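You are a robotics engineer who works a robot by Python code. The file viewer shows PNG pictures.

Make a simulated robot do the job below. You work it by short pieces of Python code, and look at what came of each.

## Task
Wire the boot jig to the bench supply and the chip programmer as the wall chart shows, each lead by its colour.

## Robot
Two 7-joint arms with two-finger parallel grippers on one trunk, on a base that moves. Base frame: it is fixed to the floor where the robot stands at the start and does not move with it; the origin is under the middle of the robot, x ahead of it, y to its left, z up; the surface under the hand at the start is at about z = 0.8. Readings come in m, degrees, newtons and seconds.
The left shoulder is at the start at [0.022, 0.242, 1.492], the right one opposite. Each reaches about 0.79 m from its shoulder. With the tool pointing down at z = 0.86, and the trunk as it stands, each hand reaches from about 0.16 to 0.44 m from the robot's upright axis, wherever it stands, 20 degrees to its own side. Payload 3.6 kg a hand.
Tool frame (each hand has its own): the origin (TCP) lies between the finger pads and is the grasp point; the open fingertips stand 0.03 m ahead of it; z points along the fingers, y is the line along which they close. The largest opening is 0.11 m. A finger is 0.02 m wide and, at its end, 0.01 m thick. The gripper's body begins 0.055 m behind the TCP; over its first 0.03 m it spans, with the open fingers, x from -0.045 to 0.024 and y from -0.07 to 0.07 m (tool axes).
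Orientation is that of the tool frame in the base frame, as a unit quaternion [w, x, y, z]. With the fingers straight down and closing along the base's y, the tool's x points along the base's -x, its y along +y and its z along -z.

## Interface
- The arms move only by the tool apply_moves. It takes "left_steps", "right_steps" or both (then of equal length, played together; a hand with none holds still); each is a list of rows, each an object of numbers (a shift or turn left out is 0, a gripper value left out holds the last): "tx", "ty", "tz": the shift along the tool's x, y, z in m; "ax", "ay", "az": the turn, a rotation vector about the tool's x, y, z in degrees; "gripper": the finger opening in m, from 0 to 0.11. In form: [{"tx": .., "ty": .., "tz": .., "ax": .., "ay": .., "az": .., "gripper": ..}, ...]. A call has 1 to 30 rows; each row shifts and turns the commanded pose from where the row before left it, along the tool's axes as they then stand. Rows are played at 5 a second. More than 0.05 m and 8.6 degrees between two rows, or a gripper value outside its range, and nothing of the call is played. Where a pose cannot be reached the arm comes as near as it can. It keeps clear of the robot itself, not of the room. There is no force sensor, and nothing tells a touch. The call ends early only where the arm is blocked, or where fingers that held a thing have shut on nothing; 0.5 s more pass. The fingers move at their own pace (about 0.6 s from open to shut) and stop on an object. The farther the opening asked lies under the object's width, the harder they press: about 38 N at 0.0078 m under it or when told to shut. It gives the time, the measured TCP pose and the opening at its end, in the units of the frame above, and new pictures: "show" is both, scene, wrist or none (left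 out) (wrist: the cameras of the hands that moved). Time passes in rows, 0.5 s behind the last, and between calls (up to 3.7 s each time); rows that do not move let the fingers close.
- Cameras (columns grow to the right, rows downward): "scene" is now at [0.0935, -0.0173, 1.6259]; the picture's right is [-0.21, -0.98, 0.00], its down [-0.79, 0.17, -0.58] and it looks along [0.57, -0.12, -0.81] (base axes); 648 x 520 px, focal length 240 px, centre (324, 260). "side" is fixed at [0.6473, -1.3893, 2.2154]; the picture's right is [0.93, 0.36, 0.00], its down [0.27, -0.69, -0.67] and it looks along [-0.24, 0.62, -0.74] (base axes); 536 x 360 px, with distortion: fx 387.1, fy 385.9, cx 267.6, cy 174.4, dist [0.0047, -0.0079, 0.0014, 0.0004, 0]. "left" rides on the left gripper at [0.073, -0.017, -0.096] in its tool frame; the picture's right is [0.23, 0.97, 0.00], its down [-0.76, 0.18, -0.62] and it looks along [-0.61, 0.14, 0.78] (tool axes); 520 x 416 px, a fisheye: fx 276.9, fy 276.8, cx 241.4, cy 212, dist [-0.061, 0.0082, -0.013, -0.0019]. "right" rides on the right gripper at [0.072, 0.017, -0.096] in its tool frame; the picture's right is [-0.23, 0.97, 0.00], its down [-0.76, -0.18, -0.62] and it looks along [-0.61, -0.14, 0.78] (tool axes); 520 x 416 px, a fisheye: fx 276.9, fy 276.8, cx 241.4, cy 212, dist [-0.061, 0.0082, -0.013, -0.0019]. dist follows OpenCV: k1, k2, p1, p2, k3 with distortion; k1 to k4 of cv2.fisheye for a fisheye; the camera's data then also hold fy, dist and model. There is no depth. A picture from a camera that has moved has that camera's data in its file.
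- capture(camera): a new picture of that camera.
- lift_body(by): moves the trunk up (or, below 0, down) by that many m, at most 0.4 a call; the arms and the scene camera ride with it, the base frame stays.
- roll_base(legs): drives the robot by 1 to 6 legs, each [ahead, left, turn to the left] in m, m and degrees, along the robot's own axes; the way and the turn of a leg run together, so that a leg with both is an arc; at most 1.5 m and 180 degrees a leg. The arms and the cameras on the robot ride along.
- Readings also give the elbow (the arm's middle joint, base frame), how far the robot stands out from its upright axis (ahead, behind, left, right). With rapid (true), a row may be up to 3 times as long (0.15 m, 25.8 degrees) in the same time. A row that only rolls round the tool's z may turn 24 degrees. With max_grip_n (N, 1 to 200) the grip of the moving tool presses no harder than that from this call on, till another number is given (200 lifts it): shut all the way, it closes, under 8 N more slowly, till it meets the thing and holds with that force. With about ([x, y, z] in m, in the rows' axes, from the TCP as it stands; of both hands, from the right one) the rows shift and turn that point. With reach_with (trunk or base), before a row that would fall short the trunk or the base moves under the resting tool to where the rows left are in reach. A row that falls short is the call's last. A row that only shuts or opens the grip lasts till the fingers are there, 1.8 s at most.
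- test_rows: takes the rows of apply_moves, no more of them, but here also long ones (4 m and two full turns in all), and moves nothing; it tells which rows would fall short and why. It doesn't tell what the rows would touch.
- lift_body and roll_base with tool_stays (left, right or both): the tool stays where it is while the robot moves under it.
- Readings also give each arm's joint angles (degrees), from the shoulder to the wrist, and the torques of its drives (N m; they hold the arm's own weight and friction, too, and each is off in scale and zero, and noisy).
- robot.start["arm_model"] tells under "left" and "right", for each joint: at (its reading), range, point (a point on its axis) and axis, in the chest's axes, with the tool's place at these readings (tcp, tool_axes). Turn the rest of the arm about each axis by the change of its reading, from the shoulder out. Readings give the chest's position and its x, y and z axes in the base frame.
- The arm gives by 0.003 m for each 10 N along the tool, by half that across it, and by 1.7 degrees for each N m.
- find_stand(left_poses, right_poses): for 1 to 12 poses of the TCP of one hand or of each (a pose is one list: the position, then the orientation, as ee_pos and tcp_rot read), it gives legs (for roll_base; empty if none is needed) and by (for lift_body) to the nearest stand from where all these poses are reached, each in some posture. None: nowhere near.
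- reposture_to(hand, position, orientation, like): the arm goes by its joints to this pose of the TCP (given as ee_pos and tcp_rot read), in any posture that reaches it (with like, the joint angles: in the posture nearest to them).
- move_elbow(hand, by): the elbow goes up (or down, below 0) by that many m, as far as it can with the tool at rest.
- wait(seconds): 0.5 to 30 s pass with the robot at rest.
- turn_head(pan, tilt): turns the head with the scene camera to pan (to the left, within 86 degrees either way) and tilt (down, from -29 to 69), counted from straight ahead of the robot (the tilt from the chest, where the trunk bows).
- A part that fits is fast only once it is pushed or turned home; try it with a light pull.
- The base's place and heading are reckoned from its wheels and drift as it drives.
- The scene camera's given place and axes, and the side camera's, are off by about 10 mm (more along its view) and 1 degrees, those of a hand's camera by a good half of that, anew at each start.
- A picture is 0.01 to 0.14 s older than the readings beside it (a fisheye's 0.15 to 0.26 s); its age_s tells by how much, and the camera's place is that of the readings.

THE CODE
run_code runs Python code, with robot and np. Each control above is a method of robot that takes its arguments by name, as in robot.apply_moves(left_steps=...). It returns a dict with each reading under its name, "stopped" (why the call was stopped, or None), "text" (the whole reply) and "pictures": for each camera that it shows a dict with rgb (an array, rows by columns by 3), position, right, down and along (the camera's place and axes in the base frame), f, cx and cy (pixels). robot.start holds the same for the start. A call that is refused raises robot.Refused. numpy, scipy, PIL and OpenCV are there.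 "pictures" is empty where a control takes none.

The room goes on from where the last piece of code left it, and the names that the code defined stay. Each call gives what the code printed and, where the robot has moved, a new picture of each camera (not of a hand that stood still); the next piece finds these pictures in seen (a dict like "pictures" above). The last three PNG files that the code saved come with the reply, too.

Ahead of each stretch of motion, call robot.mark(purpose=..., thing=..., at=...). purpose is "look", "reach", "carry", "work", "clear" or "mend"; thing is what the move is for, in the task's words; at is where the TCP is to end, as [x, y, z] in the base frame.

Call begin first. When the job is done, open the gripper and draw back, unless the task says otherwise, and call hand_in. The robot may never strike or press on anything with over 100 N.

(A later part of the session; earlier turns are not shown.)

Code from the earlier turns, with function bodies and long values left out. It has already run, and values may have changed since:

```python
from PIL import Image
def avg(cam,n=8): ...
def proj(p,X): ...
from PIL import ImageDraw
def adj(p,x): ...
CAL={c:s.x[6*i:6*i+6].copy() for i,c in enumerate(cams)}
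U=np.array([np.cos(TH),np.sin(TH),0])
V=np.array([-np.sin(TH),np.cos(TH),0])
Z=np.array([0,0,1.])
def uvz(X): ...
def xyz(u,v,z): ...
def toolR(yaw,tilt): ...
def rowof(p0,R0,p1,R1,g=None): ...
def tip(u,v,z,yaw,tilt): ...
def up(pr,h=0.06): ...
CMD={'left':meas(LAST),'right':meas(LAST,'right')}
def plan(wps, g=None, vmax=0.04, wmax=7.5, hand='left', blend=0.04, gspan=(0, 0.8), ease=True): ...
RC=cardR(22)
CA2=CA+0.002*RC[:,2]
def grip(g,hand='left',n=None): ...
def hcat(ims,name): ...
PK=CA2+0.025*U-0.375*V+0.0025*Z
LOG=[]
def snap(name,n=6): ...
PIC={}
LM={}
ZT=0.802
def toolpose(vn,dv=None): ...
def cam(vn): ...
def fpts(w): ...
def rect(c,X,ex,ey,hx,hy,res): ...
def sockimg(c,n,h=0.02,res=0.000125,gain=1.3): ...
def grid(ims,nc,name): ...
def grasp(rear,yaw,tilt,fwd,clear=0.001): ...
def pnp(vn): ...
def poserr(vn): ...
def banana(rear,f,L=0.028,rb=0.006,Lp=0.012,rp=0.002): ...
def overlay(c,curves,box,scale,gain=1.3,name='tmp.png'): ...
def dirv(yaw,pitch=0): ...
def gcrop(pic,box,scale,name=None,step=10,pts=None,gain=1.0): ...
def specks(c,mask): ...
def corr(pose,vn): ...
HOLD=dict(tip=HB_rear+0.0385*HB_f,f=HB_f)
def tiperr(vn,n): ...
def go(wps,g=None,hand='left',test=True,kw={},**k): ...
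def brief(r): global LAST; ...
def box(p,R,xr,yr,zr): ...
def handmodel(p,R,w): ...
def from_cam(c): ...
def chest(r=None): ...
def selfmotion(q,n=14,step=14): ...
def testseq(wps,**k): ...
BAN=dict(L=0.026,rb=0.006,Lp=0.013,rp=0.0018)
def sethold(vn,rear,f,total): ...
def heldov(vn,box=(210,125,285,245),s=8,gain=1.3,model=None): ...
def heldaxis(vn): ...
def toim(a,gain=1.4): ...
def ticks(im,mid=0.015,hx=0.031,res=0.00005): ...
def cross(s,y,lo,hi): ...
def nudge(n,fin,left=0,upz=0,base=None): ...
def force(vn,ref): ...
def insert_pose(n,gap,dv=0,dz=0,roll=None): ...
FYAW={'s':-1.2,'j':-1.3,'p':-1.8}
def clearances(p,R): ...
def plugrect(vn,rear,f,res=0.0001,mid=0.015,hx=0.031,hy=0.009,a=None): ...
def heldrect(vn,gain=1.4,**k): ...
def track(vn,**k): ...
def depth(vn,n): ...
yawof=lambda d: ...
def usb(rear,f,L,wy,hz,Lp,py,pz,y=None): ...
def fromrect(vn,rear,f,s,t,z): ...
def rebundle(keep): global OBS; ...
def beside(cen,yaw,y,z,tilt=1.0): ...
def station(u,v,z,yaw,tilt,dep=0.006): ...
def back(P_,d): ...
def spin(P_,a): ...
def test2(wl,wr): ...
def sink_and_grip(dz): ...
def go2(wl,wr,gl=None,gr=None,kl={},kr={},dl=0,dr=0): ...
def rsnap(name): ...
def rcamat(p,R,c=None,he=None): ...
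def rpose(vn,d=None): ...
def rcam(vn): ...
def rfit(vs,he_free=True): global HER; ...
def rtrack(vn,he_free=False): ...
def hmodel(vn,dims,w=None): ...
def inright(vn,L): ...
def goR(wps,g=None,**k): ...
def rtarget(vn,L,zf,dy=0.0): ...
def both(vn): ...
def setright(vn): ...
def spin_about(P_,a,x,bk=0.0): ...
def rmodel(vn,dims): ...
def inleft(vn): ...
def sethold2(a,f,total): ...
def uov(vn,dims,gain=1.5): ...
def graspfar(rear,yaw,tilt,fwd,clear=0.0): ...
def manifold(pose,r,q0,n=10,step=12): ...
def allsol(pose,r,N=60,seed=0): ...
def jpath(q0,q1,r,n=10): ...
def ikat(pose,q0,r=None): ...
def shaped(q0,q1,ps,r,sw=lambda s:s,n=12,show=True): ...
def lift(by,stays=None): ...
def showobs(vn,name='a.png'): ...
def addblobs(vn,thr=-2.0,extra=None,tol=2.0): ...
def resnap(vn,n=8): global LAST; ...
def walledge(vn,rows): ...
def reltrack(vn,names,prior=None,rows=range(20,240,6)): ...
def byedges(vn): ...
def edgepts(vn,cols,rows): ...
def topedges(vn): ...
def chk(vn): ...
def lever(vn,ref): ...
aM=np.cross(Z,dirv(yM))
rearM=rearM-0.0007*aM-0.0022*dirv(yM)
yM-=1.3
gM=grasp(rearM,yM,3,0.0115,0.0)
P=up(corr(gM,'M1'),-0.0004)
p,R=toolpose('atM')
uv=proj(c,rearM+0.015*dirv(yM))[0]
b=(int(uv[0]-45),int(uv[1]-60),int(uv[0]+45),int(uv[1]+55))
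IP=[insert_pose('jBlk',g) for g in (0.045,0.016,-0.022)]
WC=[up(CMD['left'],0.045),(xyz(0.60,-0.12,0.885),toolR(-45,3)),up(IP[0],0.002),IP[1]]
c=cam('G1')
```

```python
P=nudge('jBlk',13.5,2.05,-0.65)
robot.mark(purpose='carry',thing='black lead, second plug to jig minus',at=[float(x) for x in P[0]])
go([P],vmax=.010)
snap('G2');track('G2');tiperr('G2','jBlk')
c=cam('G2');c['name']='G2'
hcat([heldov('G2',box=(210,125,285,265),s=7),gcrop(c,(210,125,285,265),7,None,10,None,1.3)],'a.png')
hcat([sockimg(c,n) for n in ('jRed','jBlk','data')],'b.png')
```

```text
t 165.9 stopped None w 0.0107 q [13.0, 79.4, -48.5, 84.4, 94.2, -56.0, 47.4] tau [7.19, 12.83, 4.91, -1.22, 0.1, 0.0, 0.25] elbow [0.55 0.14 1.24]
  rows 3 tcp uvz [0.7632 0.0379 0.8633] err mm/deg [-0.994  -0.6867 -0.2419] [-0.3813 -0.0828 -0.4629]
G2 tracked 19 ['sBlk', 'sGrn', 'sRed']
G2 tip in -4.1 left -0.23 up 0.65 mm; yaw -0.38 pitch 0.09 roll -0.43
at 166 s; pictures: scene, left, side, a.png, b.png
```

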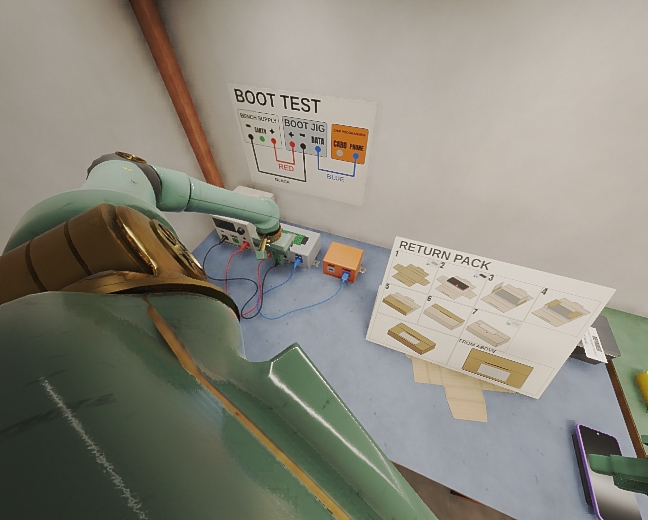

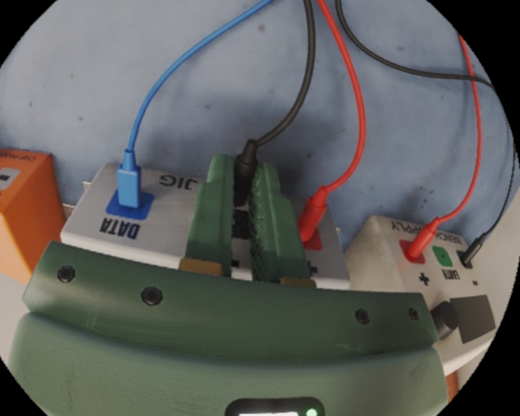

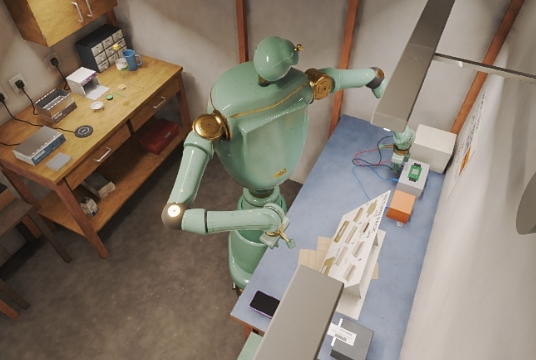

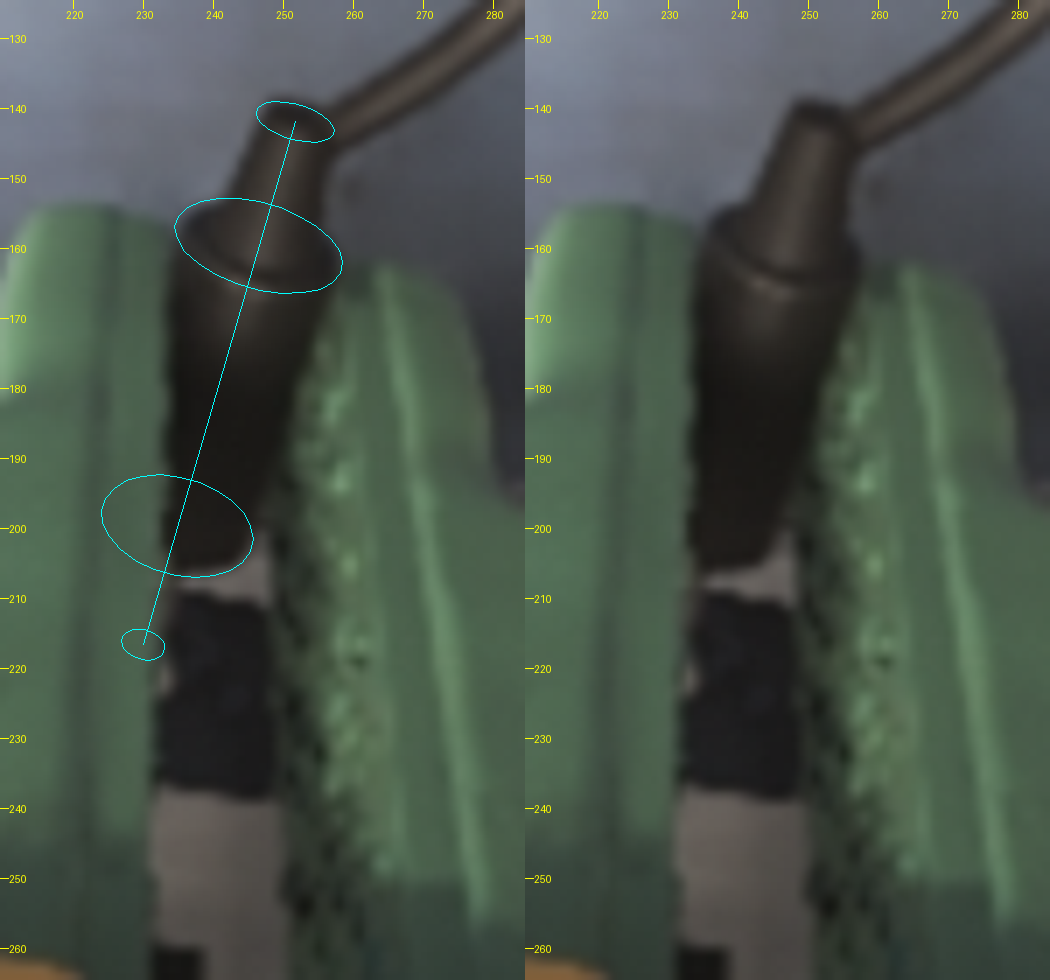

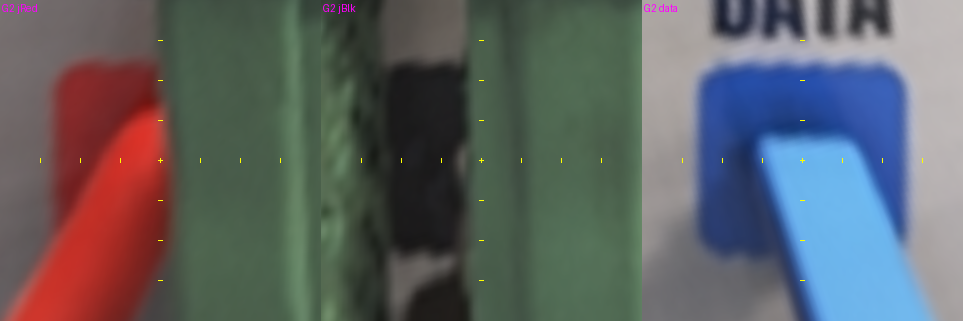

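```python
robot.mark(purpose='work',thing='black lead, second plug into jig minus',at=[float(x) for x in nudge('jBlk',17)[0]])
go([nudge('jBlk',3,0.1,-0.3),nudge('jBlk',10.5,0.1,-0.3)],vmax=.006,blend=.002)
snap('G3');track('G3');tiperr('G3','jBlk');force('G3','G2')
c=cam('G3');hcat([heldov('G3',box=(210,125,285,265),s=7),gcrop(c,(210,125,285,265),7,None,10,None,1.6)],'a.png')
```

```text
t 167.1 stopped None w 0.0107 q [14.6, 77.8, -48.0, 81.9, 95.1, -58.2, 46.1] tau [8.17, 12.65, 5.86, -1.3, -0.02, 0.37, 0.17] elbow [0.55 0.13 1.23]
  rows 4 tcp uvz [0.7731 0.0377 0.8646] err mm/deg [-1.6355 -0.8074  1.3581] [-0.3882  0.0316 -0.3488]
G3 tracked 19 ['sBlk', 'sGrn', 'sRed']
G3 tip in 4.7 left 0.05 up -0.30 mm; yaw -0.43 pitch -0.10 roll -0.39
  push N (u,v,z) [ 2.4 -0.7 -0.5] lag mm [-1.5  0.2 -0.6]
at 167 s; pictures: scene, left, side, a.png
```

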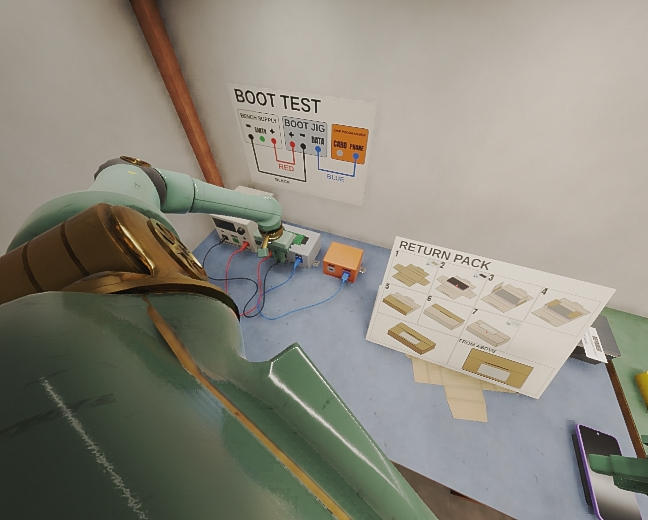

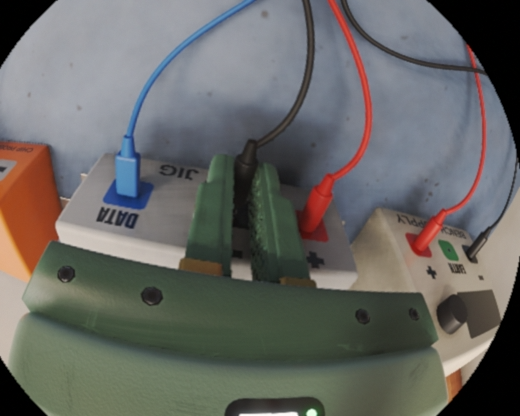

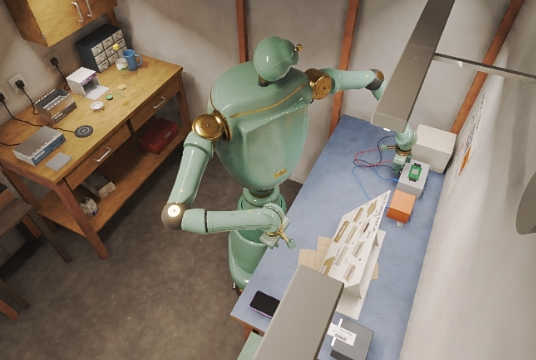

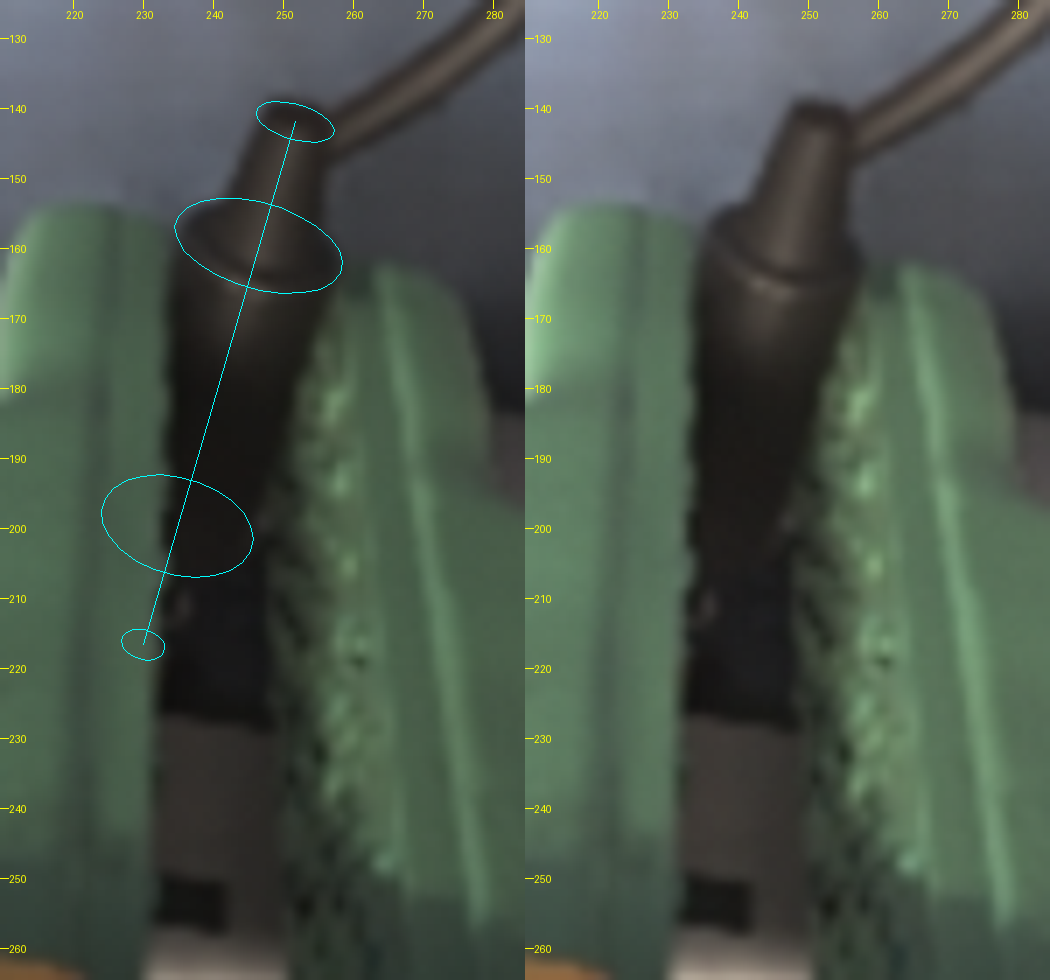

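```python
go([nudge('jBlk',14.5,0.0,0.1)],vmax=.006)
snap('G4');track('G4');tiperr('G4','jBlk');force('G4','G2')
c=cam('G4');hcat([heldov('G4',box=(210,125,285,265),s=7),gcrop(c,(210,125,285,265),7,None,10,None,1.6)],'a.png')
```

```text
t 168.2 stopped None w 0.0107 q [16.6, 75.7, -47.4, 78.5, 96.7, -61.4, 44.2] tau [13.95, 14.88, 10.34, -3.89, -1.34, 1.81, 0.12] elbow [0.56 0.12 1.22]
  rows 5 tcp uvz [0.7797 0.0377 0.8638] err mm/deg [-9.5132 -0.4128  0.4581] [-0.4102  0.8332 -0.4644]
G4 tracked 19 ['sBlk', 'sGrn', 'sRed']
G4 tip in 13.6 left 0.02 up -0.41 mm; yaw -0.45 pitch -0.64 roll -0.46
  push N (u,v,z) [15.9  0.8 -1.2] lag mm [-7.   0.4 -0.5]
at 168 s; pictures: scene, left, side, a.png
```

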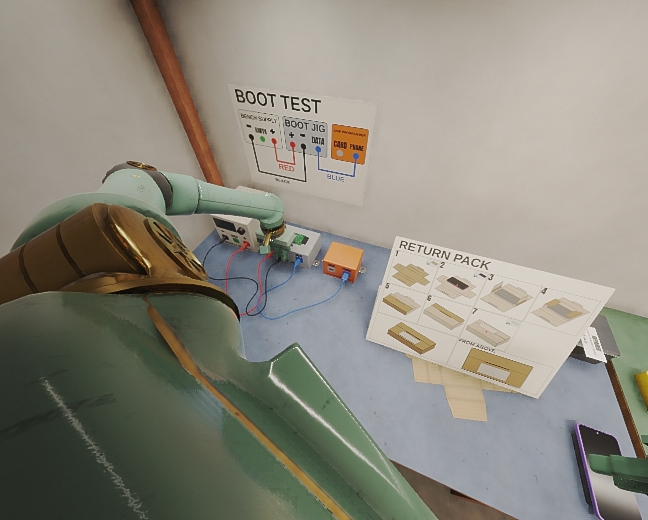

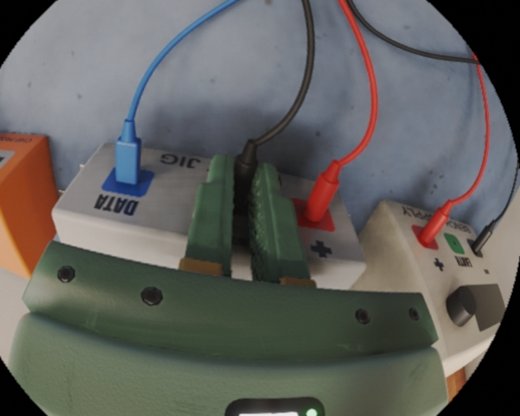

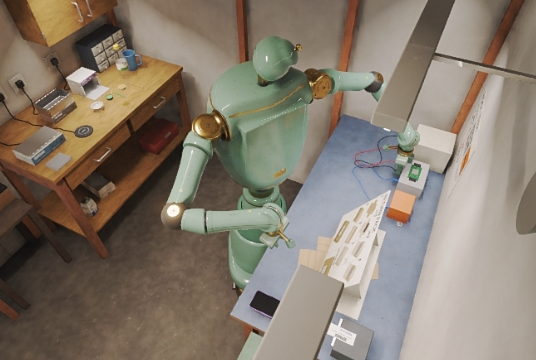

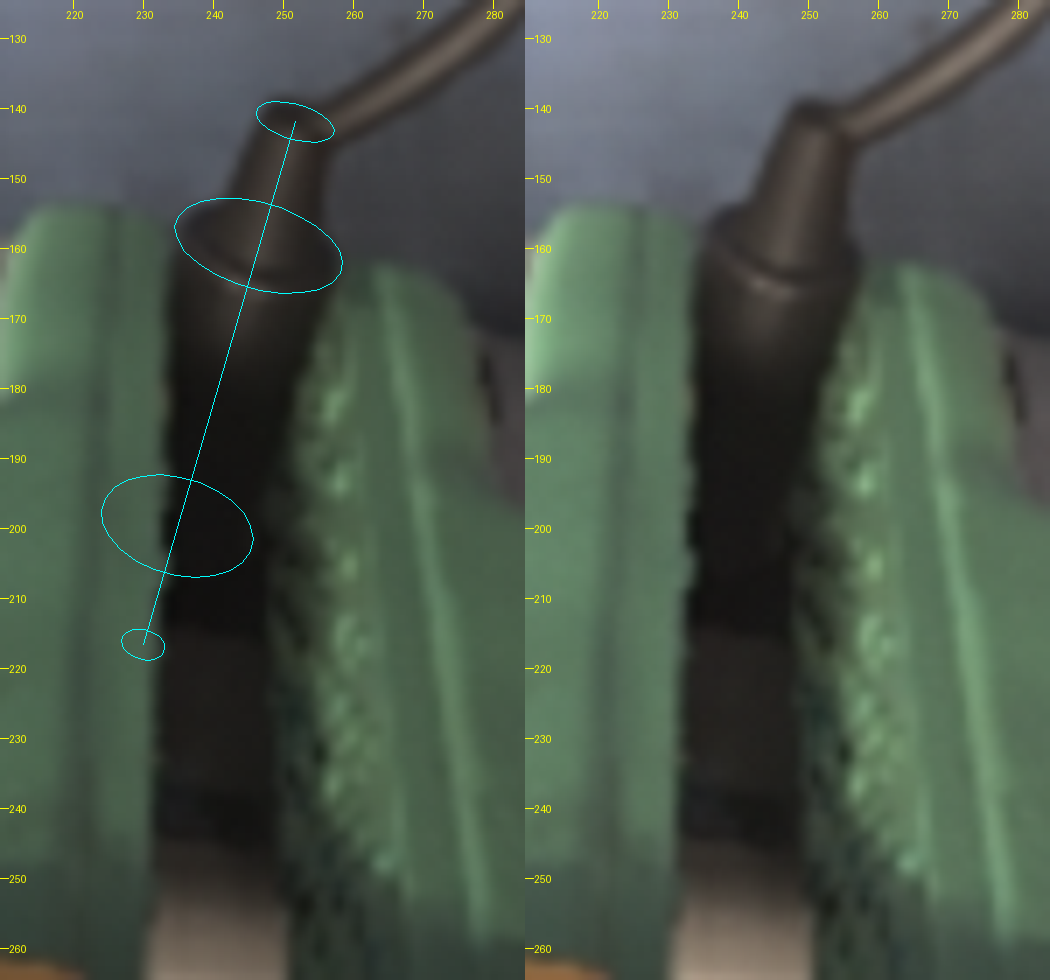

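```python
P=nudge('jBlk',-7.0-3.3,0.0,0.0)
robot.mark(purpose='work',thing='black lead at jig minus (light pull)',at=[float(x) for x in P[0]])
go([P],vmax=.008)
snap('G5');track('G5');tiperr('G5','jBlk');force('G5','G2')
print('CA2',uvz(CA2),'PK',uvz(PK));print(np.array([uvz(RC[:,k]) for k in range(3)]))
s=adj(avg('scene',8),CAL['scene']);sd=adj(avg('side',8),CAL['side']);SG5,SD5=s,sd
Image.fromarray(np.asarray(robot.start['pictures']['scene']['rgb'],dtype=np.uint8)).resize((1296,1040),Image.BICUBIC).save('a.png')
hcat([gcrop(robot.start['pictures']['side'],(270,100,480,330),4,None,20),gcrop(sd,(270,100,480,330),4,None,20)],'b.png')
```

```text
t 169.3 stopped None w 0.0107 q [15.4, 77.0, -47.6, 80.7, 94.8, -59.0, 46.0] tau [5.92, 11.48, 3.98, 0.44, 0.67, -0.12, 0.14] elbow [0.55 0.13 1.23]
  rows 3 tcp uvz [0.7792 0.0375 0.8634] err mm/deg [ 0.3031 -0.8885  0.0581] [-0.2727 -0.3086 -0.0019]
G5 tracked 22 ['sBlk', 'sGrn', 'sRed']
G5 tip in 13.4 left -0.06 up -0.11 mm; yaw -0.29 pitch 0.32 roll -0.32
  push N (u,v,z) [-3.6 -2.1  0.2] lag mm [ 2.7 -0.1 -0.7]
CA2 [ 0.7381 -0.1367  1.0584] PK [ 0.7631 -0.5117  1.0609]
[[-0.1873  0.9272 -0.3244]
 [ 0.866   0.     -0.5   ]
 [-0.4636 -0.3746 -0.803 ]]
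at 169 s; pictures: scene, side, a.png, b.png
```

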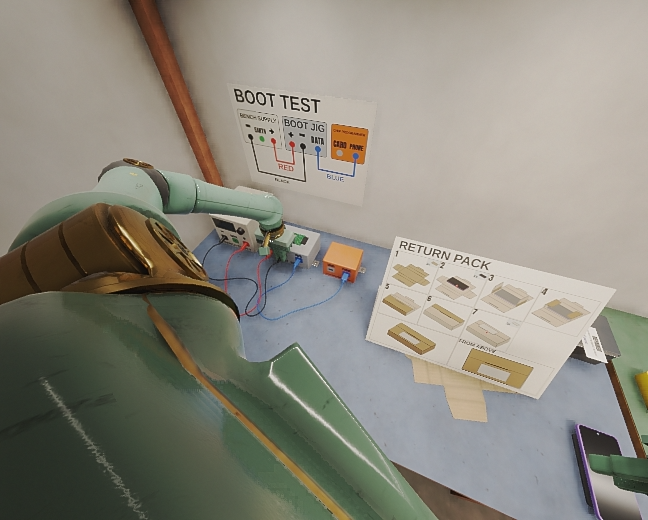

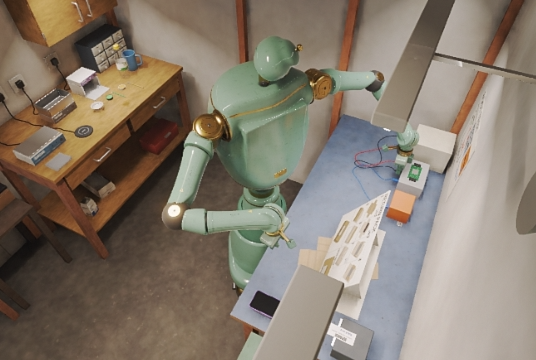

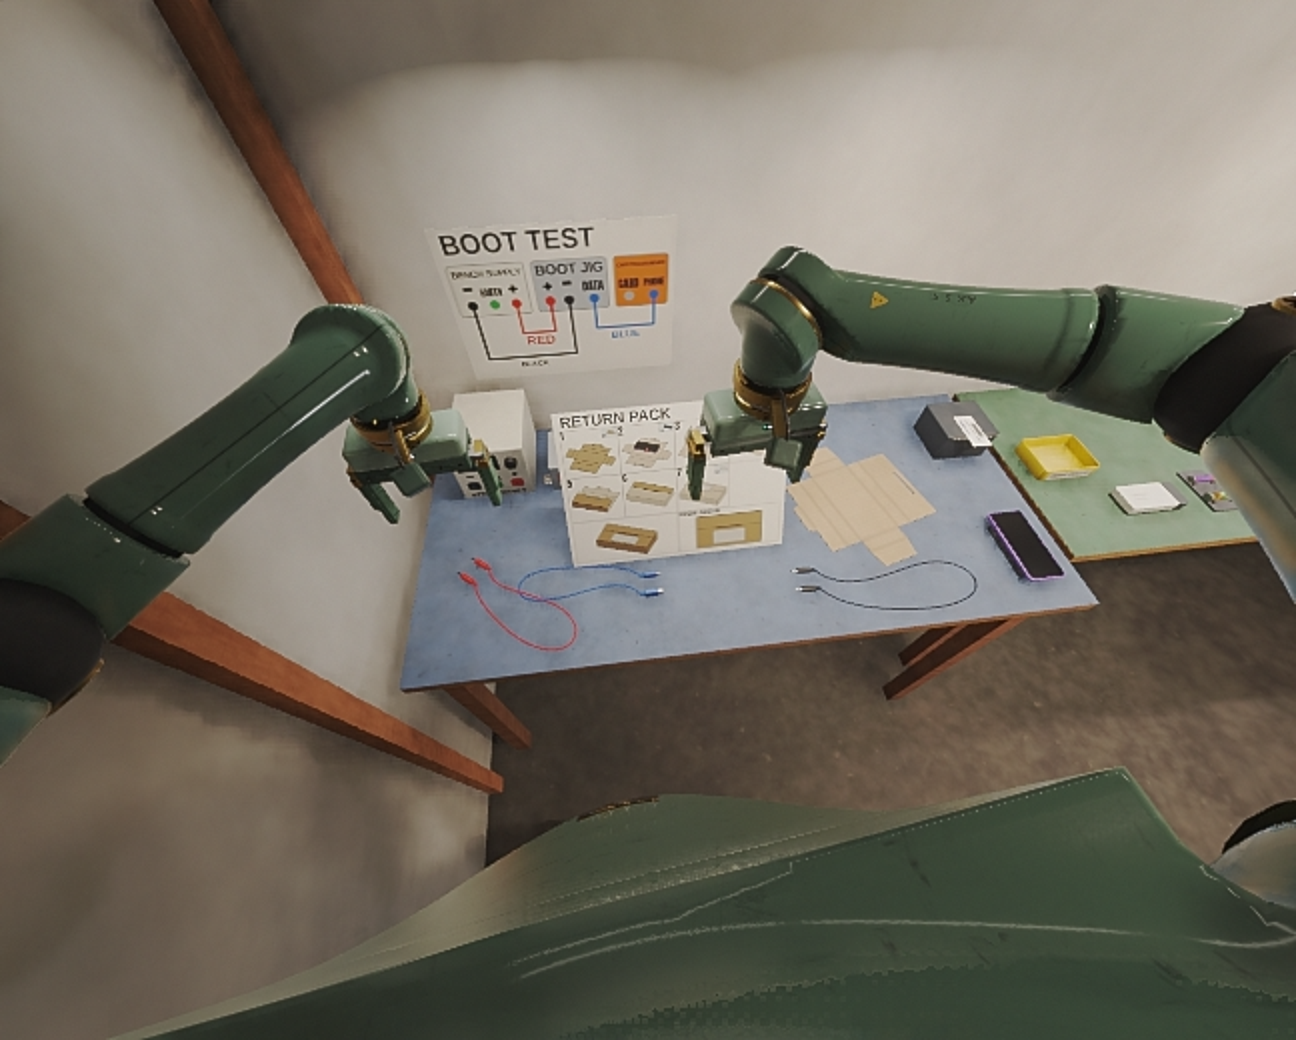

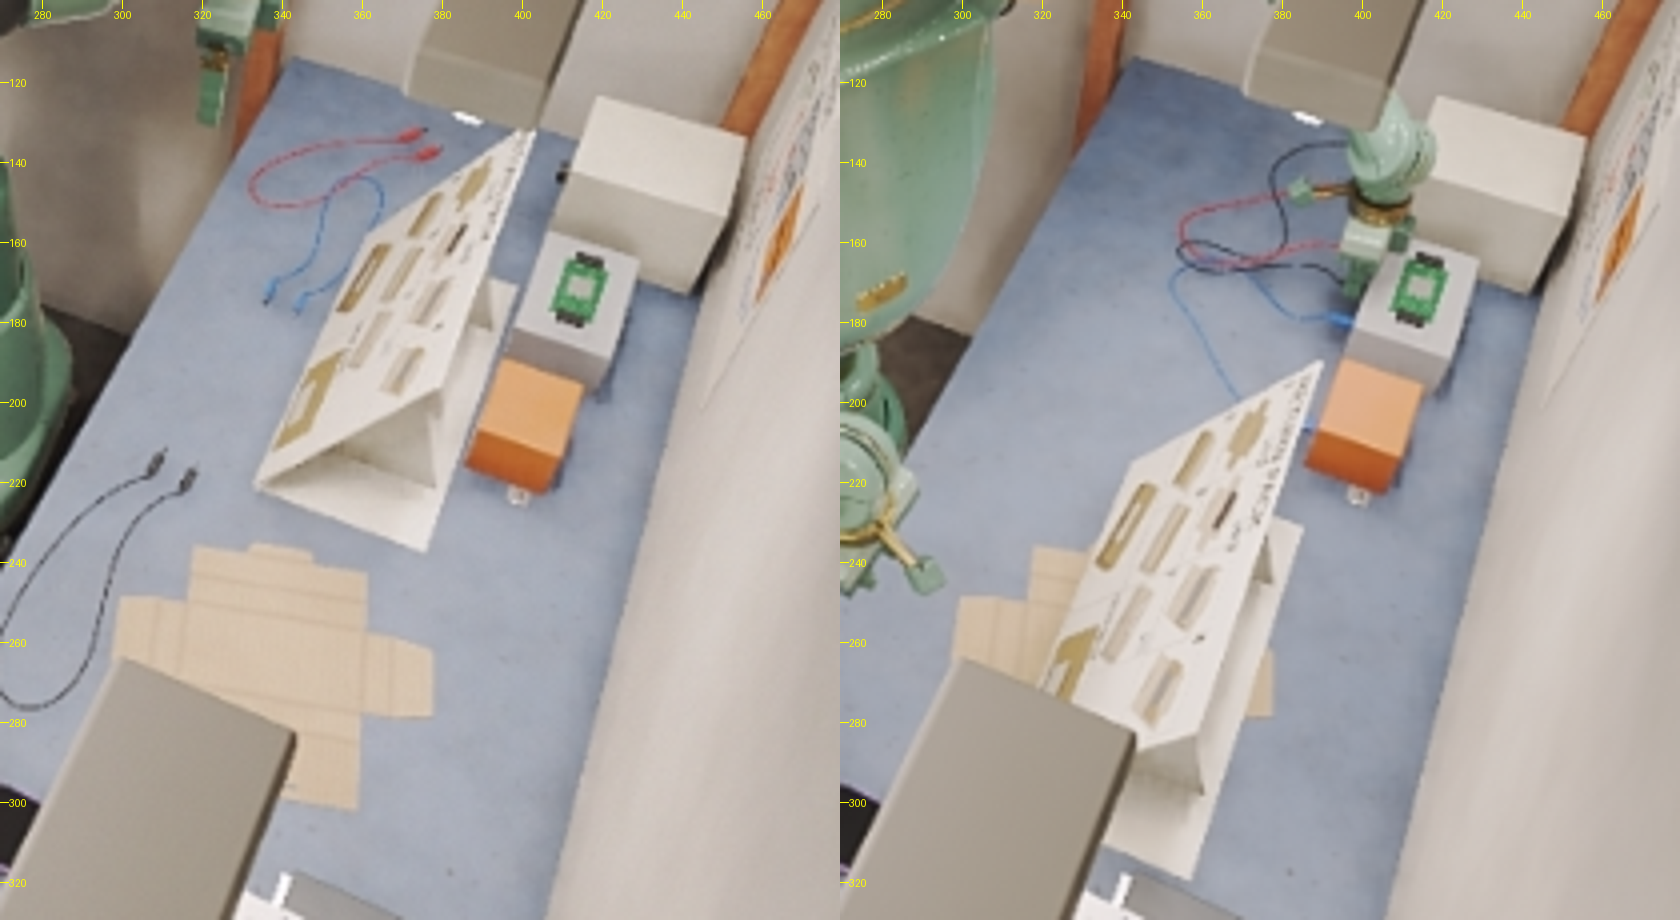

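```python
def tv(c,marks=(),res=0.0007):
    c=dict(c);c.setdefault('rgbf',np.asarray(c['rgb'],np.float32))
    im=toim(rect(c,xyz(0.66,-0.05,ZT+0.002),-V,-U,0.40,0.17,res),1.15);d=ImageDraw.Draw(im)
    px=lambda u,v:((0.35-v)/res,(0.83-u)/res)
    for u in (0.5,0.6,0.7,0.8):
        d.text(px(u,0.35),str(u),fill=(255,255,0))
        for v in np.arange(-0.4,0.31,0.1):x,y=px(u,v);d.line([(x-3,y),(x+3,y)],fill=(255,255,0));d.line([(x,y-3),(x,y+3)],fill=(255,255,0));d.text((x,0),'%.1f'%v,fill=(255,255,0))
    for (du,dv),col in marks:d.rectangle([px(0.78+du,0.073+dv),px(0.59+du,-0.345+dv)],outline=col)
    return im
mk=[((0,0),(0,255,0)),((-0.03,-0.018),(255,0,255))]
grid([tv(SG5,mk),tv(SD5,mk)],1,'a.png')
hcat([gcrop(robot.start['pictures']['side'],(325,120,410,245),8,None,10),gcrop(SD5,(315,180,400,325),8,None,10)],'b.png')
Image.fromarray(PIC['parked']['rgb']).resize((1040,832)).save('c.png');print(PIC['parked']['r']['left_width'],uvz(PIC['parked']['meas'][0]),uvz(PIC['parked']['cmd'][0]))
print([ (c.get('name'),c.get('r',{}).get('left_width')) for c in LOG[:8]])
```

```text
0.0346 [ 0.7631 -0.5113  1.0613] [ 0.7631 -0.5117  1.0609]
[('parked', 0.0346), ('st1', 0.0346), ('st2', 0.0346), ('st3', 0.0316), ('preB', 0.0276), ('atB', 0.0276), ('gripB', 0.0103), ('B1', 0.0)]
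at 169 s; pictures: a.png, b.png, c.png
```

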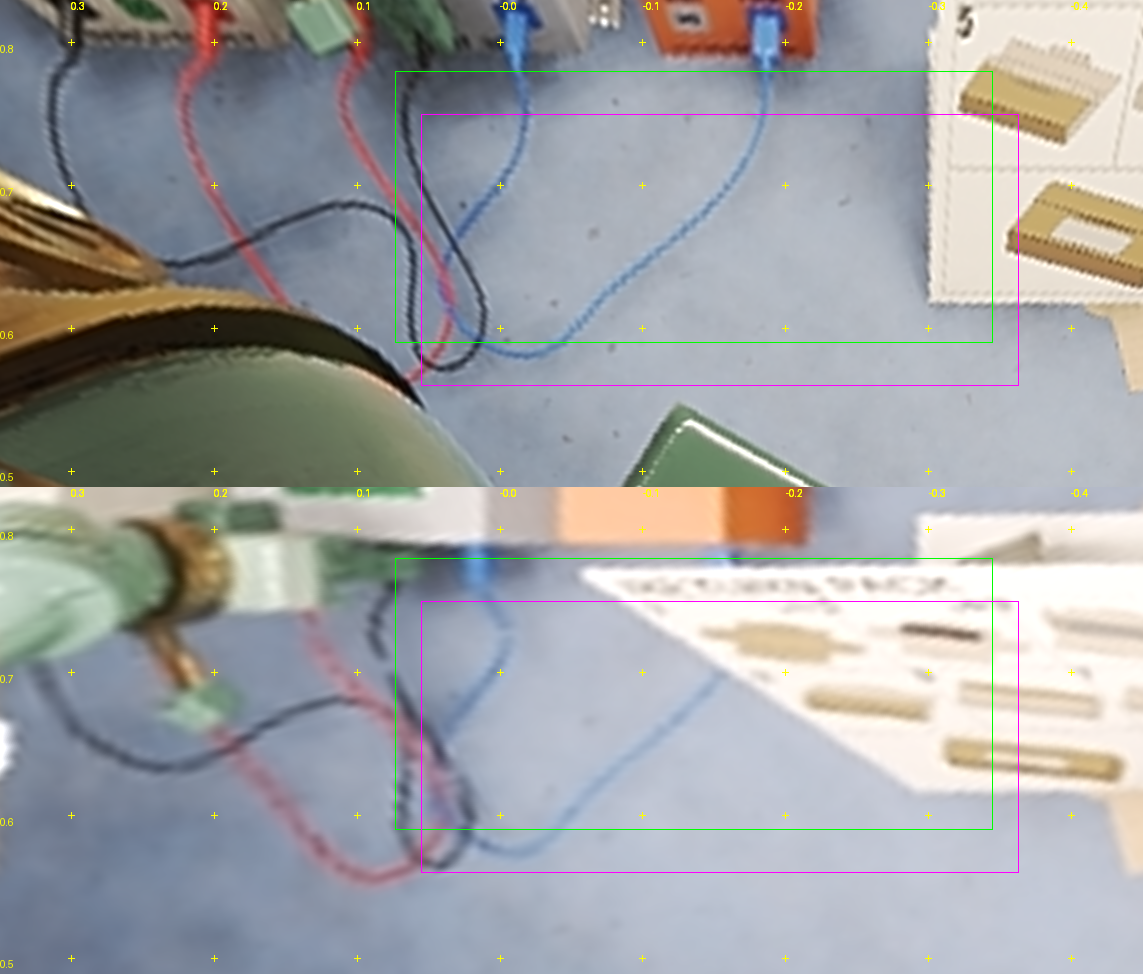

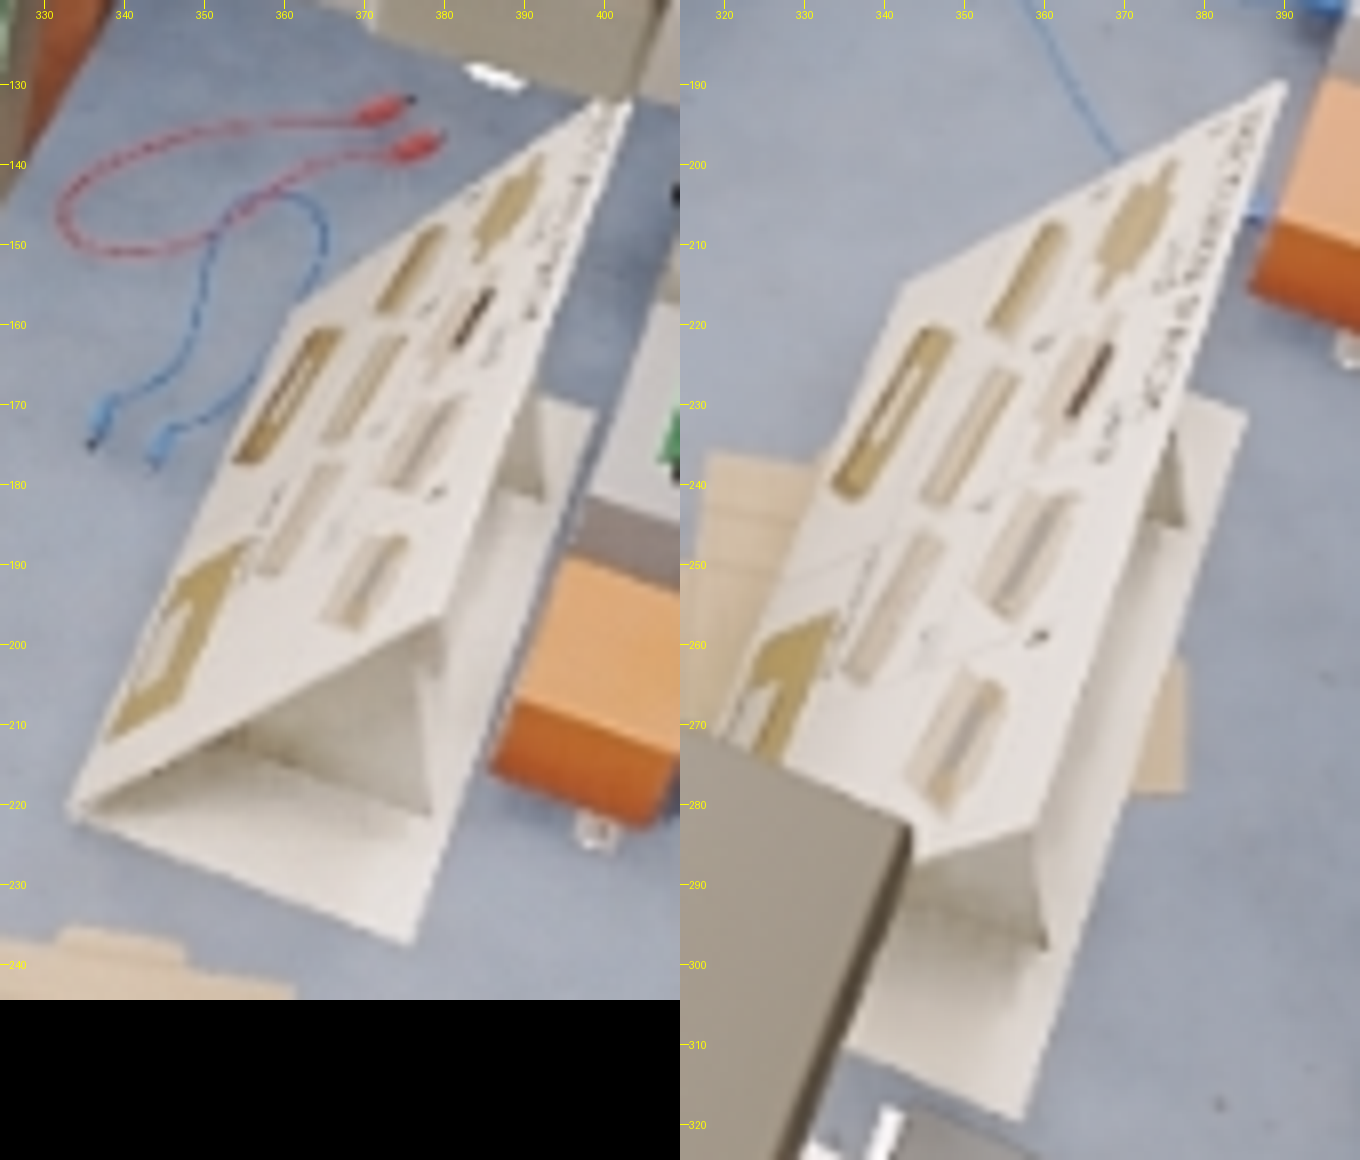

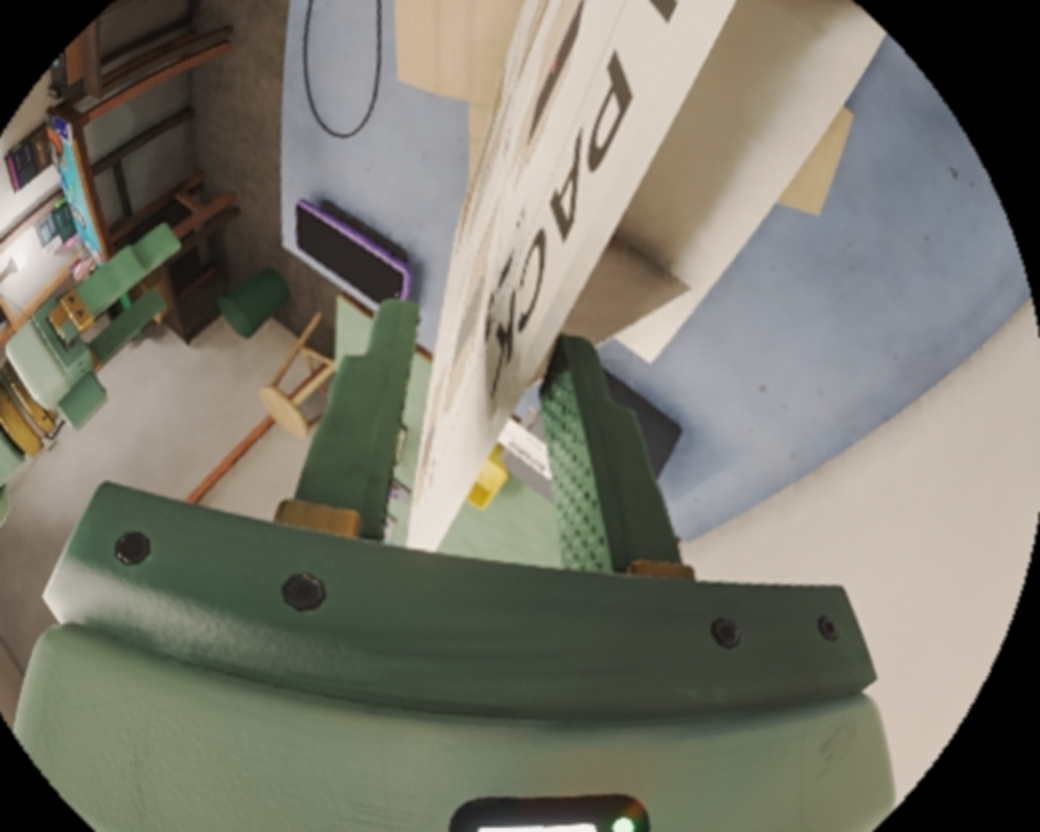

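```python
P0=nudge('jBlk',-8,0,30)
PRE=(PK-0.05*RC[:,2],RC)
W=[P0,tip(.735,-.11,.99,-40,14),(PRE[0]+0.26*V,RC),PRE]
rows,path=plan(W,0.036,vmax=.035,blend=.035);print(len(rows),robot.test_rows(left_steps=rows+[rowof(*PRE,PK,RC)])['text'])
for p,R in path:print(np.round(uvz(p+0.03*R[:,2]),3),np.round(uvz(R[:,2]),2),end=' | ')
FIN=CA2-0.033*U-0.006*V
print(testseq(W+[(PK,RC),(PK+0.035*Z,RC),(PK+0.035*Z-0.105*U+0.05*V,RC),(FIN-0.047*U+0.035*Z,RC),(FIN+0.002*Z,RC)]))
robot.mark(purpose='clear',thing='black lead at jig minus',at=[float(x) for x in P0[0]])
grip(0.023)
snap('G6');track('G6')
n=dirv(FYAW['j'])
grid([ticks(toim(plugrect('G6',LM[k]-0.026*n,n,res=0.00005),g)) for k,g in (('jBlk',3),('jRed',1.5),('data',1.3))],1,'a.png')
```

```text
24 every row is in reach
[0.777 0.038 0.846] [ 0.06 -0.   -1.  ] | [0.772 0.033 0.867] [ 0.06 -0.01 -1.  ] | [0.765 0.008 0.889] [ 0.09 -0.03 -1.  ] | [ 0.759 -0.018  0.91 ] [ 0.12 -0.05 -0.99] | [ 0.753 -0.044  0.931] [ 0.14 -0.08 -0.99] | [ 0.746 -0.07   0.953] [ 0.16 -0.11 -0.98] | [ 0.74  -0.096  0.974] [ 0.17 -0.14 -0.97] | [ 0.739 -0.118  0.99 ] [ 0.15 -0.19 -0.97] | [ 0.743 -0.136  1.002] [ 0.08 -0.24 -0.97] | [ 0.748 -0.154  1.013] [-0.   -0.29 -0.96] | [ 0.752 -0.172  1.025] [-0.08 -0.33 -0.94] | [ 0.757 -0.189  1.036] [-0.17 -0.35 -0.92] | [ 0.761 -0.205  1.048] [-0.26 -0.37 -0.89] | [ 0.766 -0.222  1.06 ] [-0.35 -0.38 -0.86] | [ 0.77  -0.24   1.071] [-0.42 -0.38 -0.82] | [ 0.772 -0.266  1.076] [-0.46 -0.38 -0.8 ] | [ 0.772 -0.299  1.077] [-0.46 -0.37 -0.8 ] | [ 0.772 -0.332  1.077] [-0.46 -0.37 -0.8 ] | [ 0.772 -0.366  1.077] [-0.46 -0.37 -0.8 ] | [ 0.772 -0.4    1.077] [-0.46 -0.37 -0.8 ] | [ 0.772 -0.433  1.077] [-0.46 -0.37 -0.8 ] | [ 0.772 -0.467  1.077] [-0.46 -0.37 -0.8 ] | [ 0.772 -0.491  1.077] [-0.46 -0.37 -0.8 ] | [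 0.772 -0.504  1.077] [-0.46 -0.37 -0.8 ] | every row is in reach
t 169.8 stopped None w 0.0225 q [15.4, 76.8, -47.6, 80.4, 95.4, -59.5, 45.8] tau [7.66, 12.52, 4.88, -1.79, 0.23, -0.18, 0.13] elbow [0.56 0.13 1.23]
  err [-0.4996 -2.0613  0.1581] [-0.3984  0.1459 -0.1202]
G6 tracked 21 ['sBlk', 'sGrn', 'sRed']
at 170 s; pictures: scene, left, side, a.png
```

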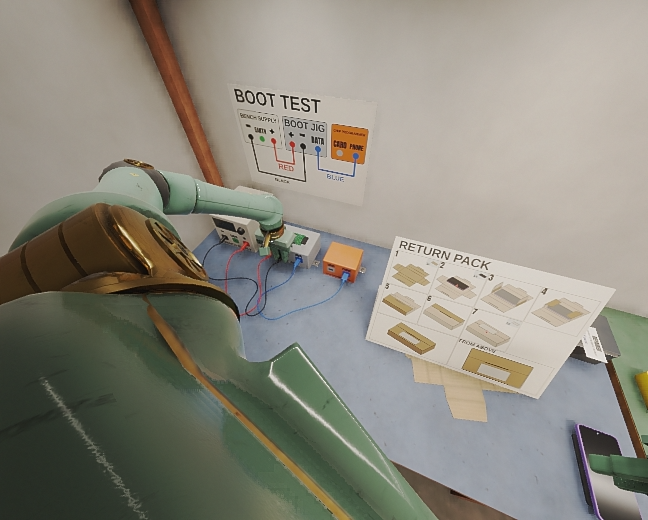

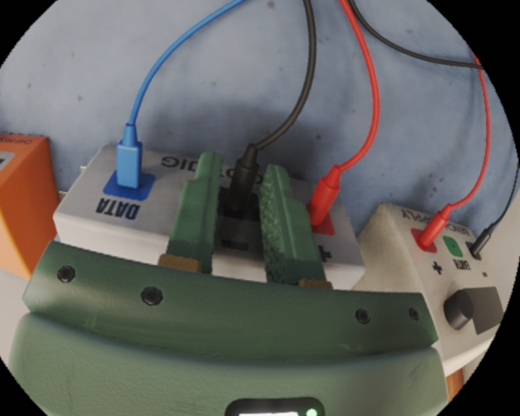

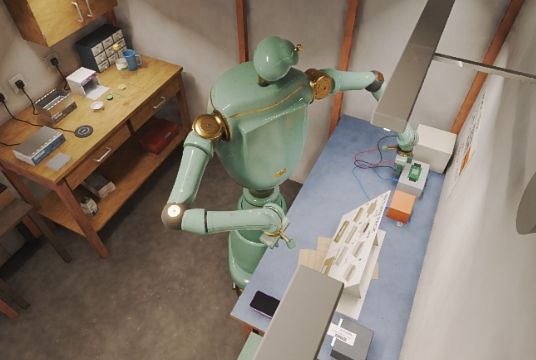

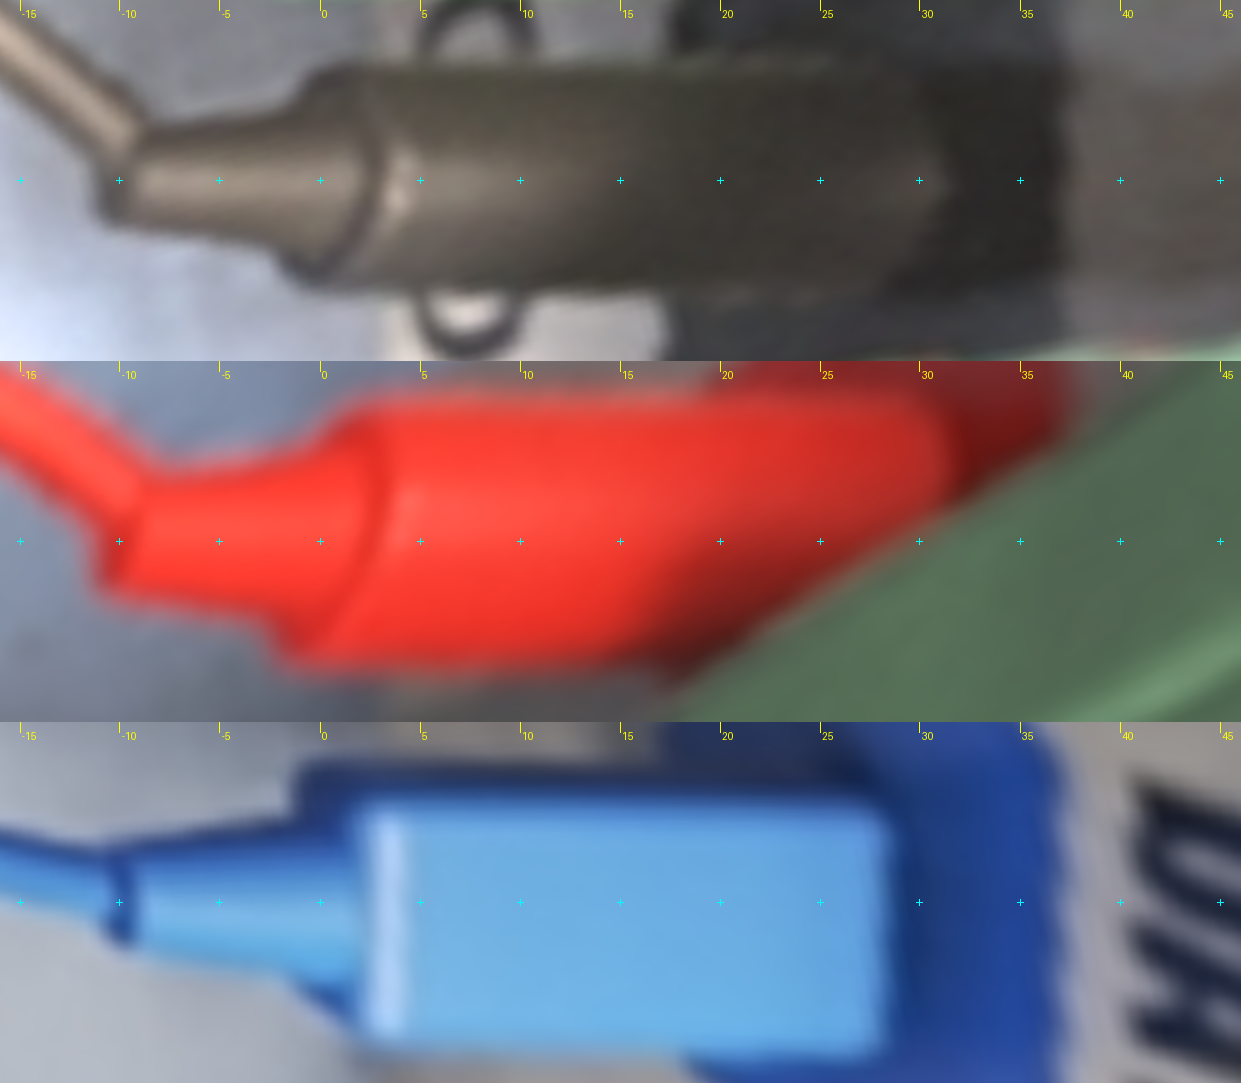

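```python
robot.mark(purpose='reach',thing='RETURN PACK card (to put it back)',at=[float(x) for x in PK])
go(W,g=0.036,vmax=.035,blend=.035,gspan=(0.25,0.35))
snap('CP0')
s=adj(avg('scene',8),CAL['scene']);sd=adj(avg('side',8),CAL['side']);SG7,SD7=s,sd
c=cam('CP0')
# card's top edge as seen when it was parked
ed=np.array([xyz(0.765,v,1.063) for v in np.linspace(-0.42,-0.72,12)])
hcat([overlay(cam('parked'),[ed],(100,0,420,320),2.5,1.1),overlay(c,[ed],(100,0,420,320),2.5,1.1)],'a.png');print(poserr('CP0'))
print(PIC['parked']['r']['left_joint torques'])
```

```text
t 175.1 stopped None w 0.0358 q [77.5, 11.3, -50.6, 35.3, 130.0, -121.1, 8.2] tau [19.39, 0.46, 2.73, 2.57, 0.61, 0.22, 0.25] elbow [ 0.66 -0.23  1.25]
  rows 24 tcp uvz [ 0.7825 -0.4932  1.1068] err mm/deg [-3.768  -0.1461  5.7577] [-0.2848 -0.0553 -0.1243]
(array([-0.0041,  0.    ,  0.0068]), array([-0.0055,  0.    , -0.0022]))
[19.99, -1.12, 2.66, 2.62, 0.75, 0.09, 0.15]
at 175 s; pictures: scene, left, side, a.png
```

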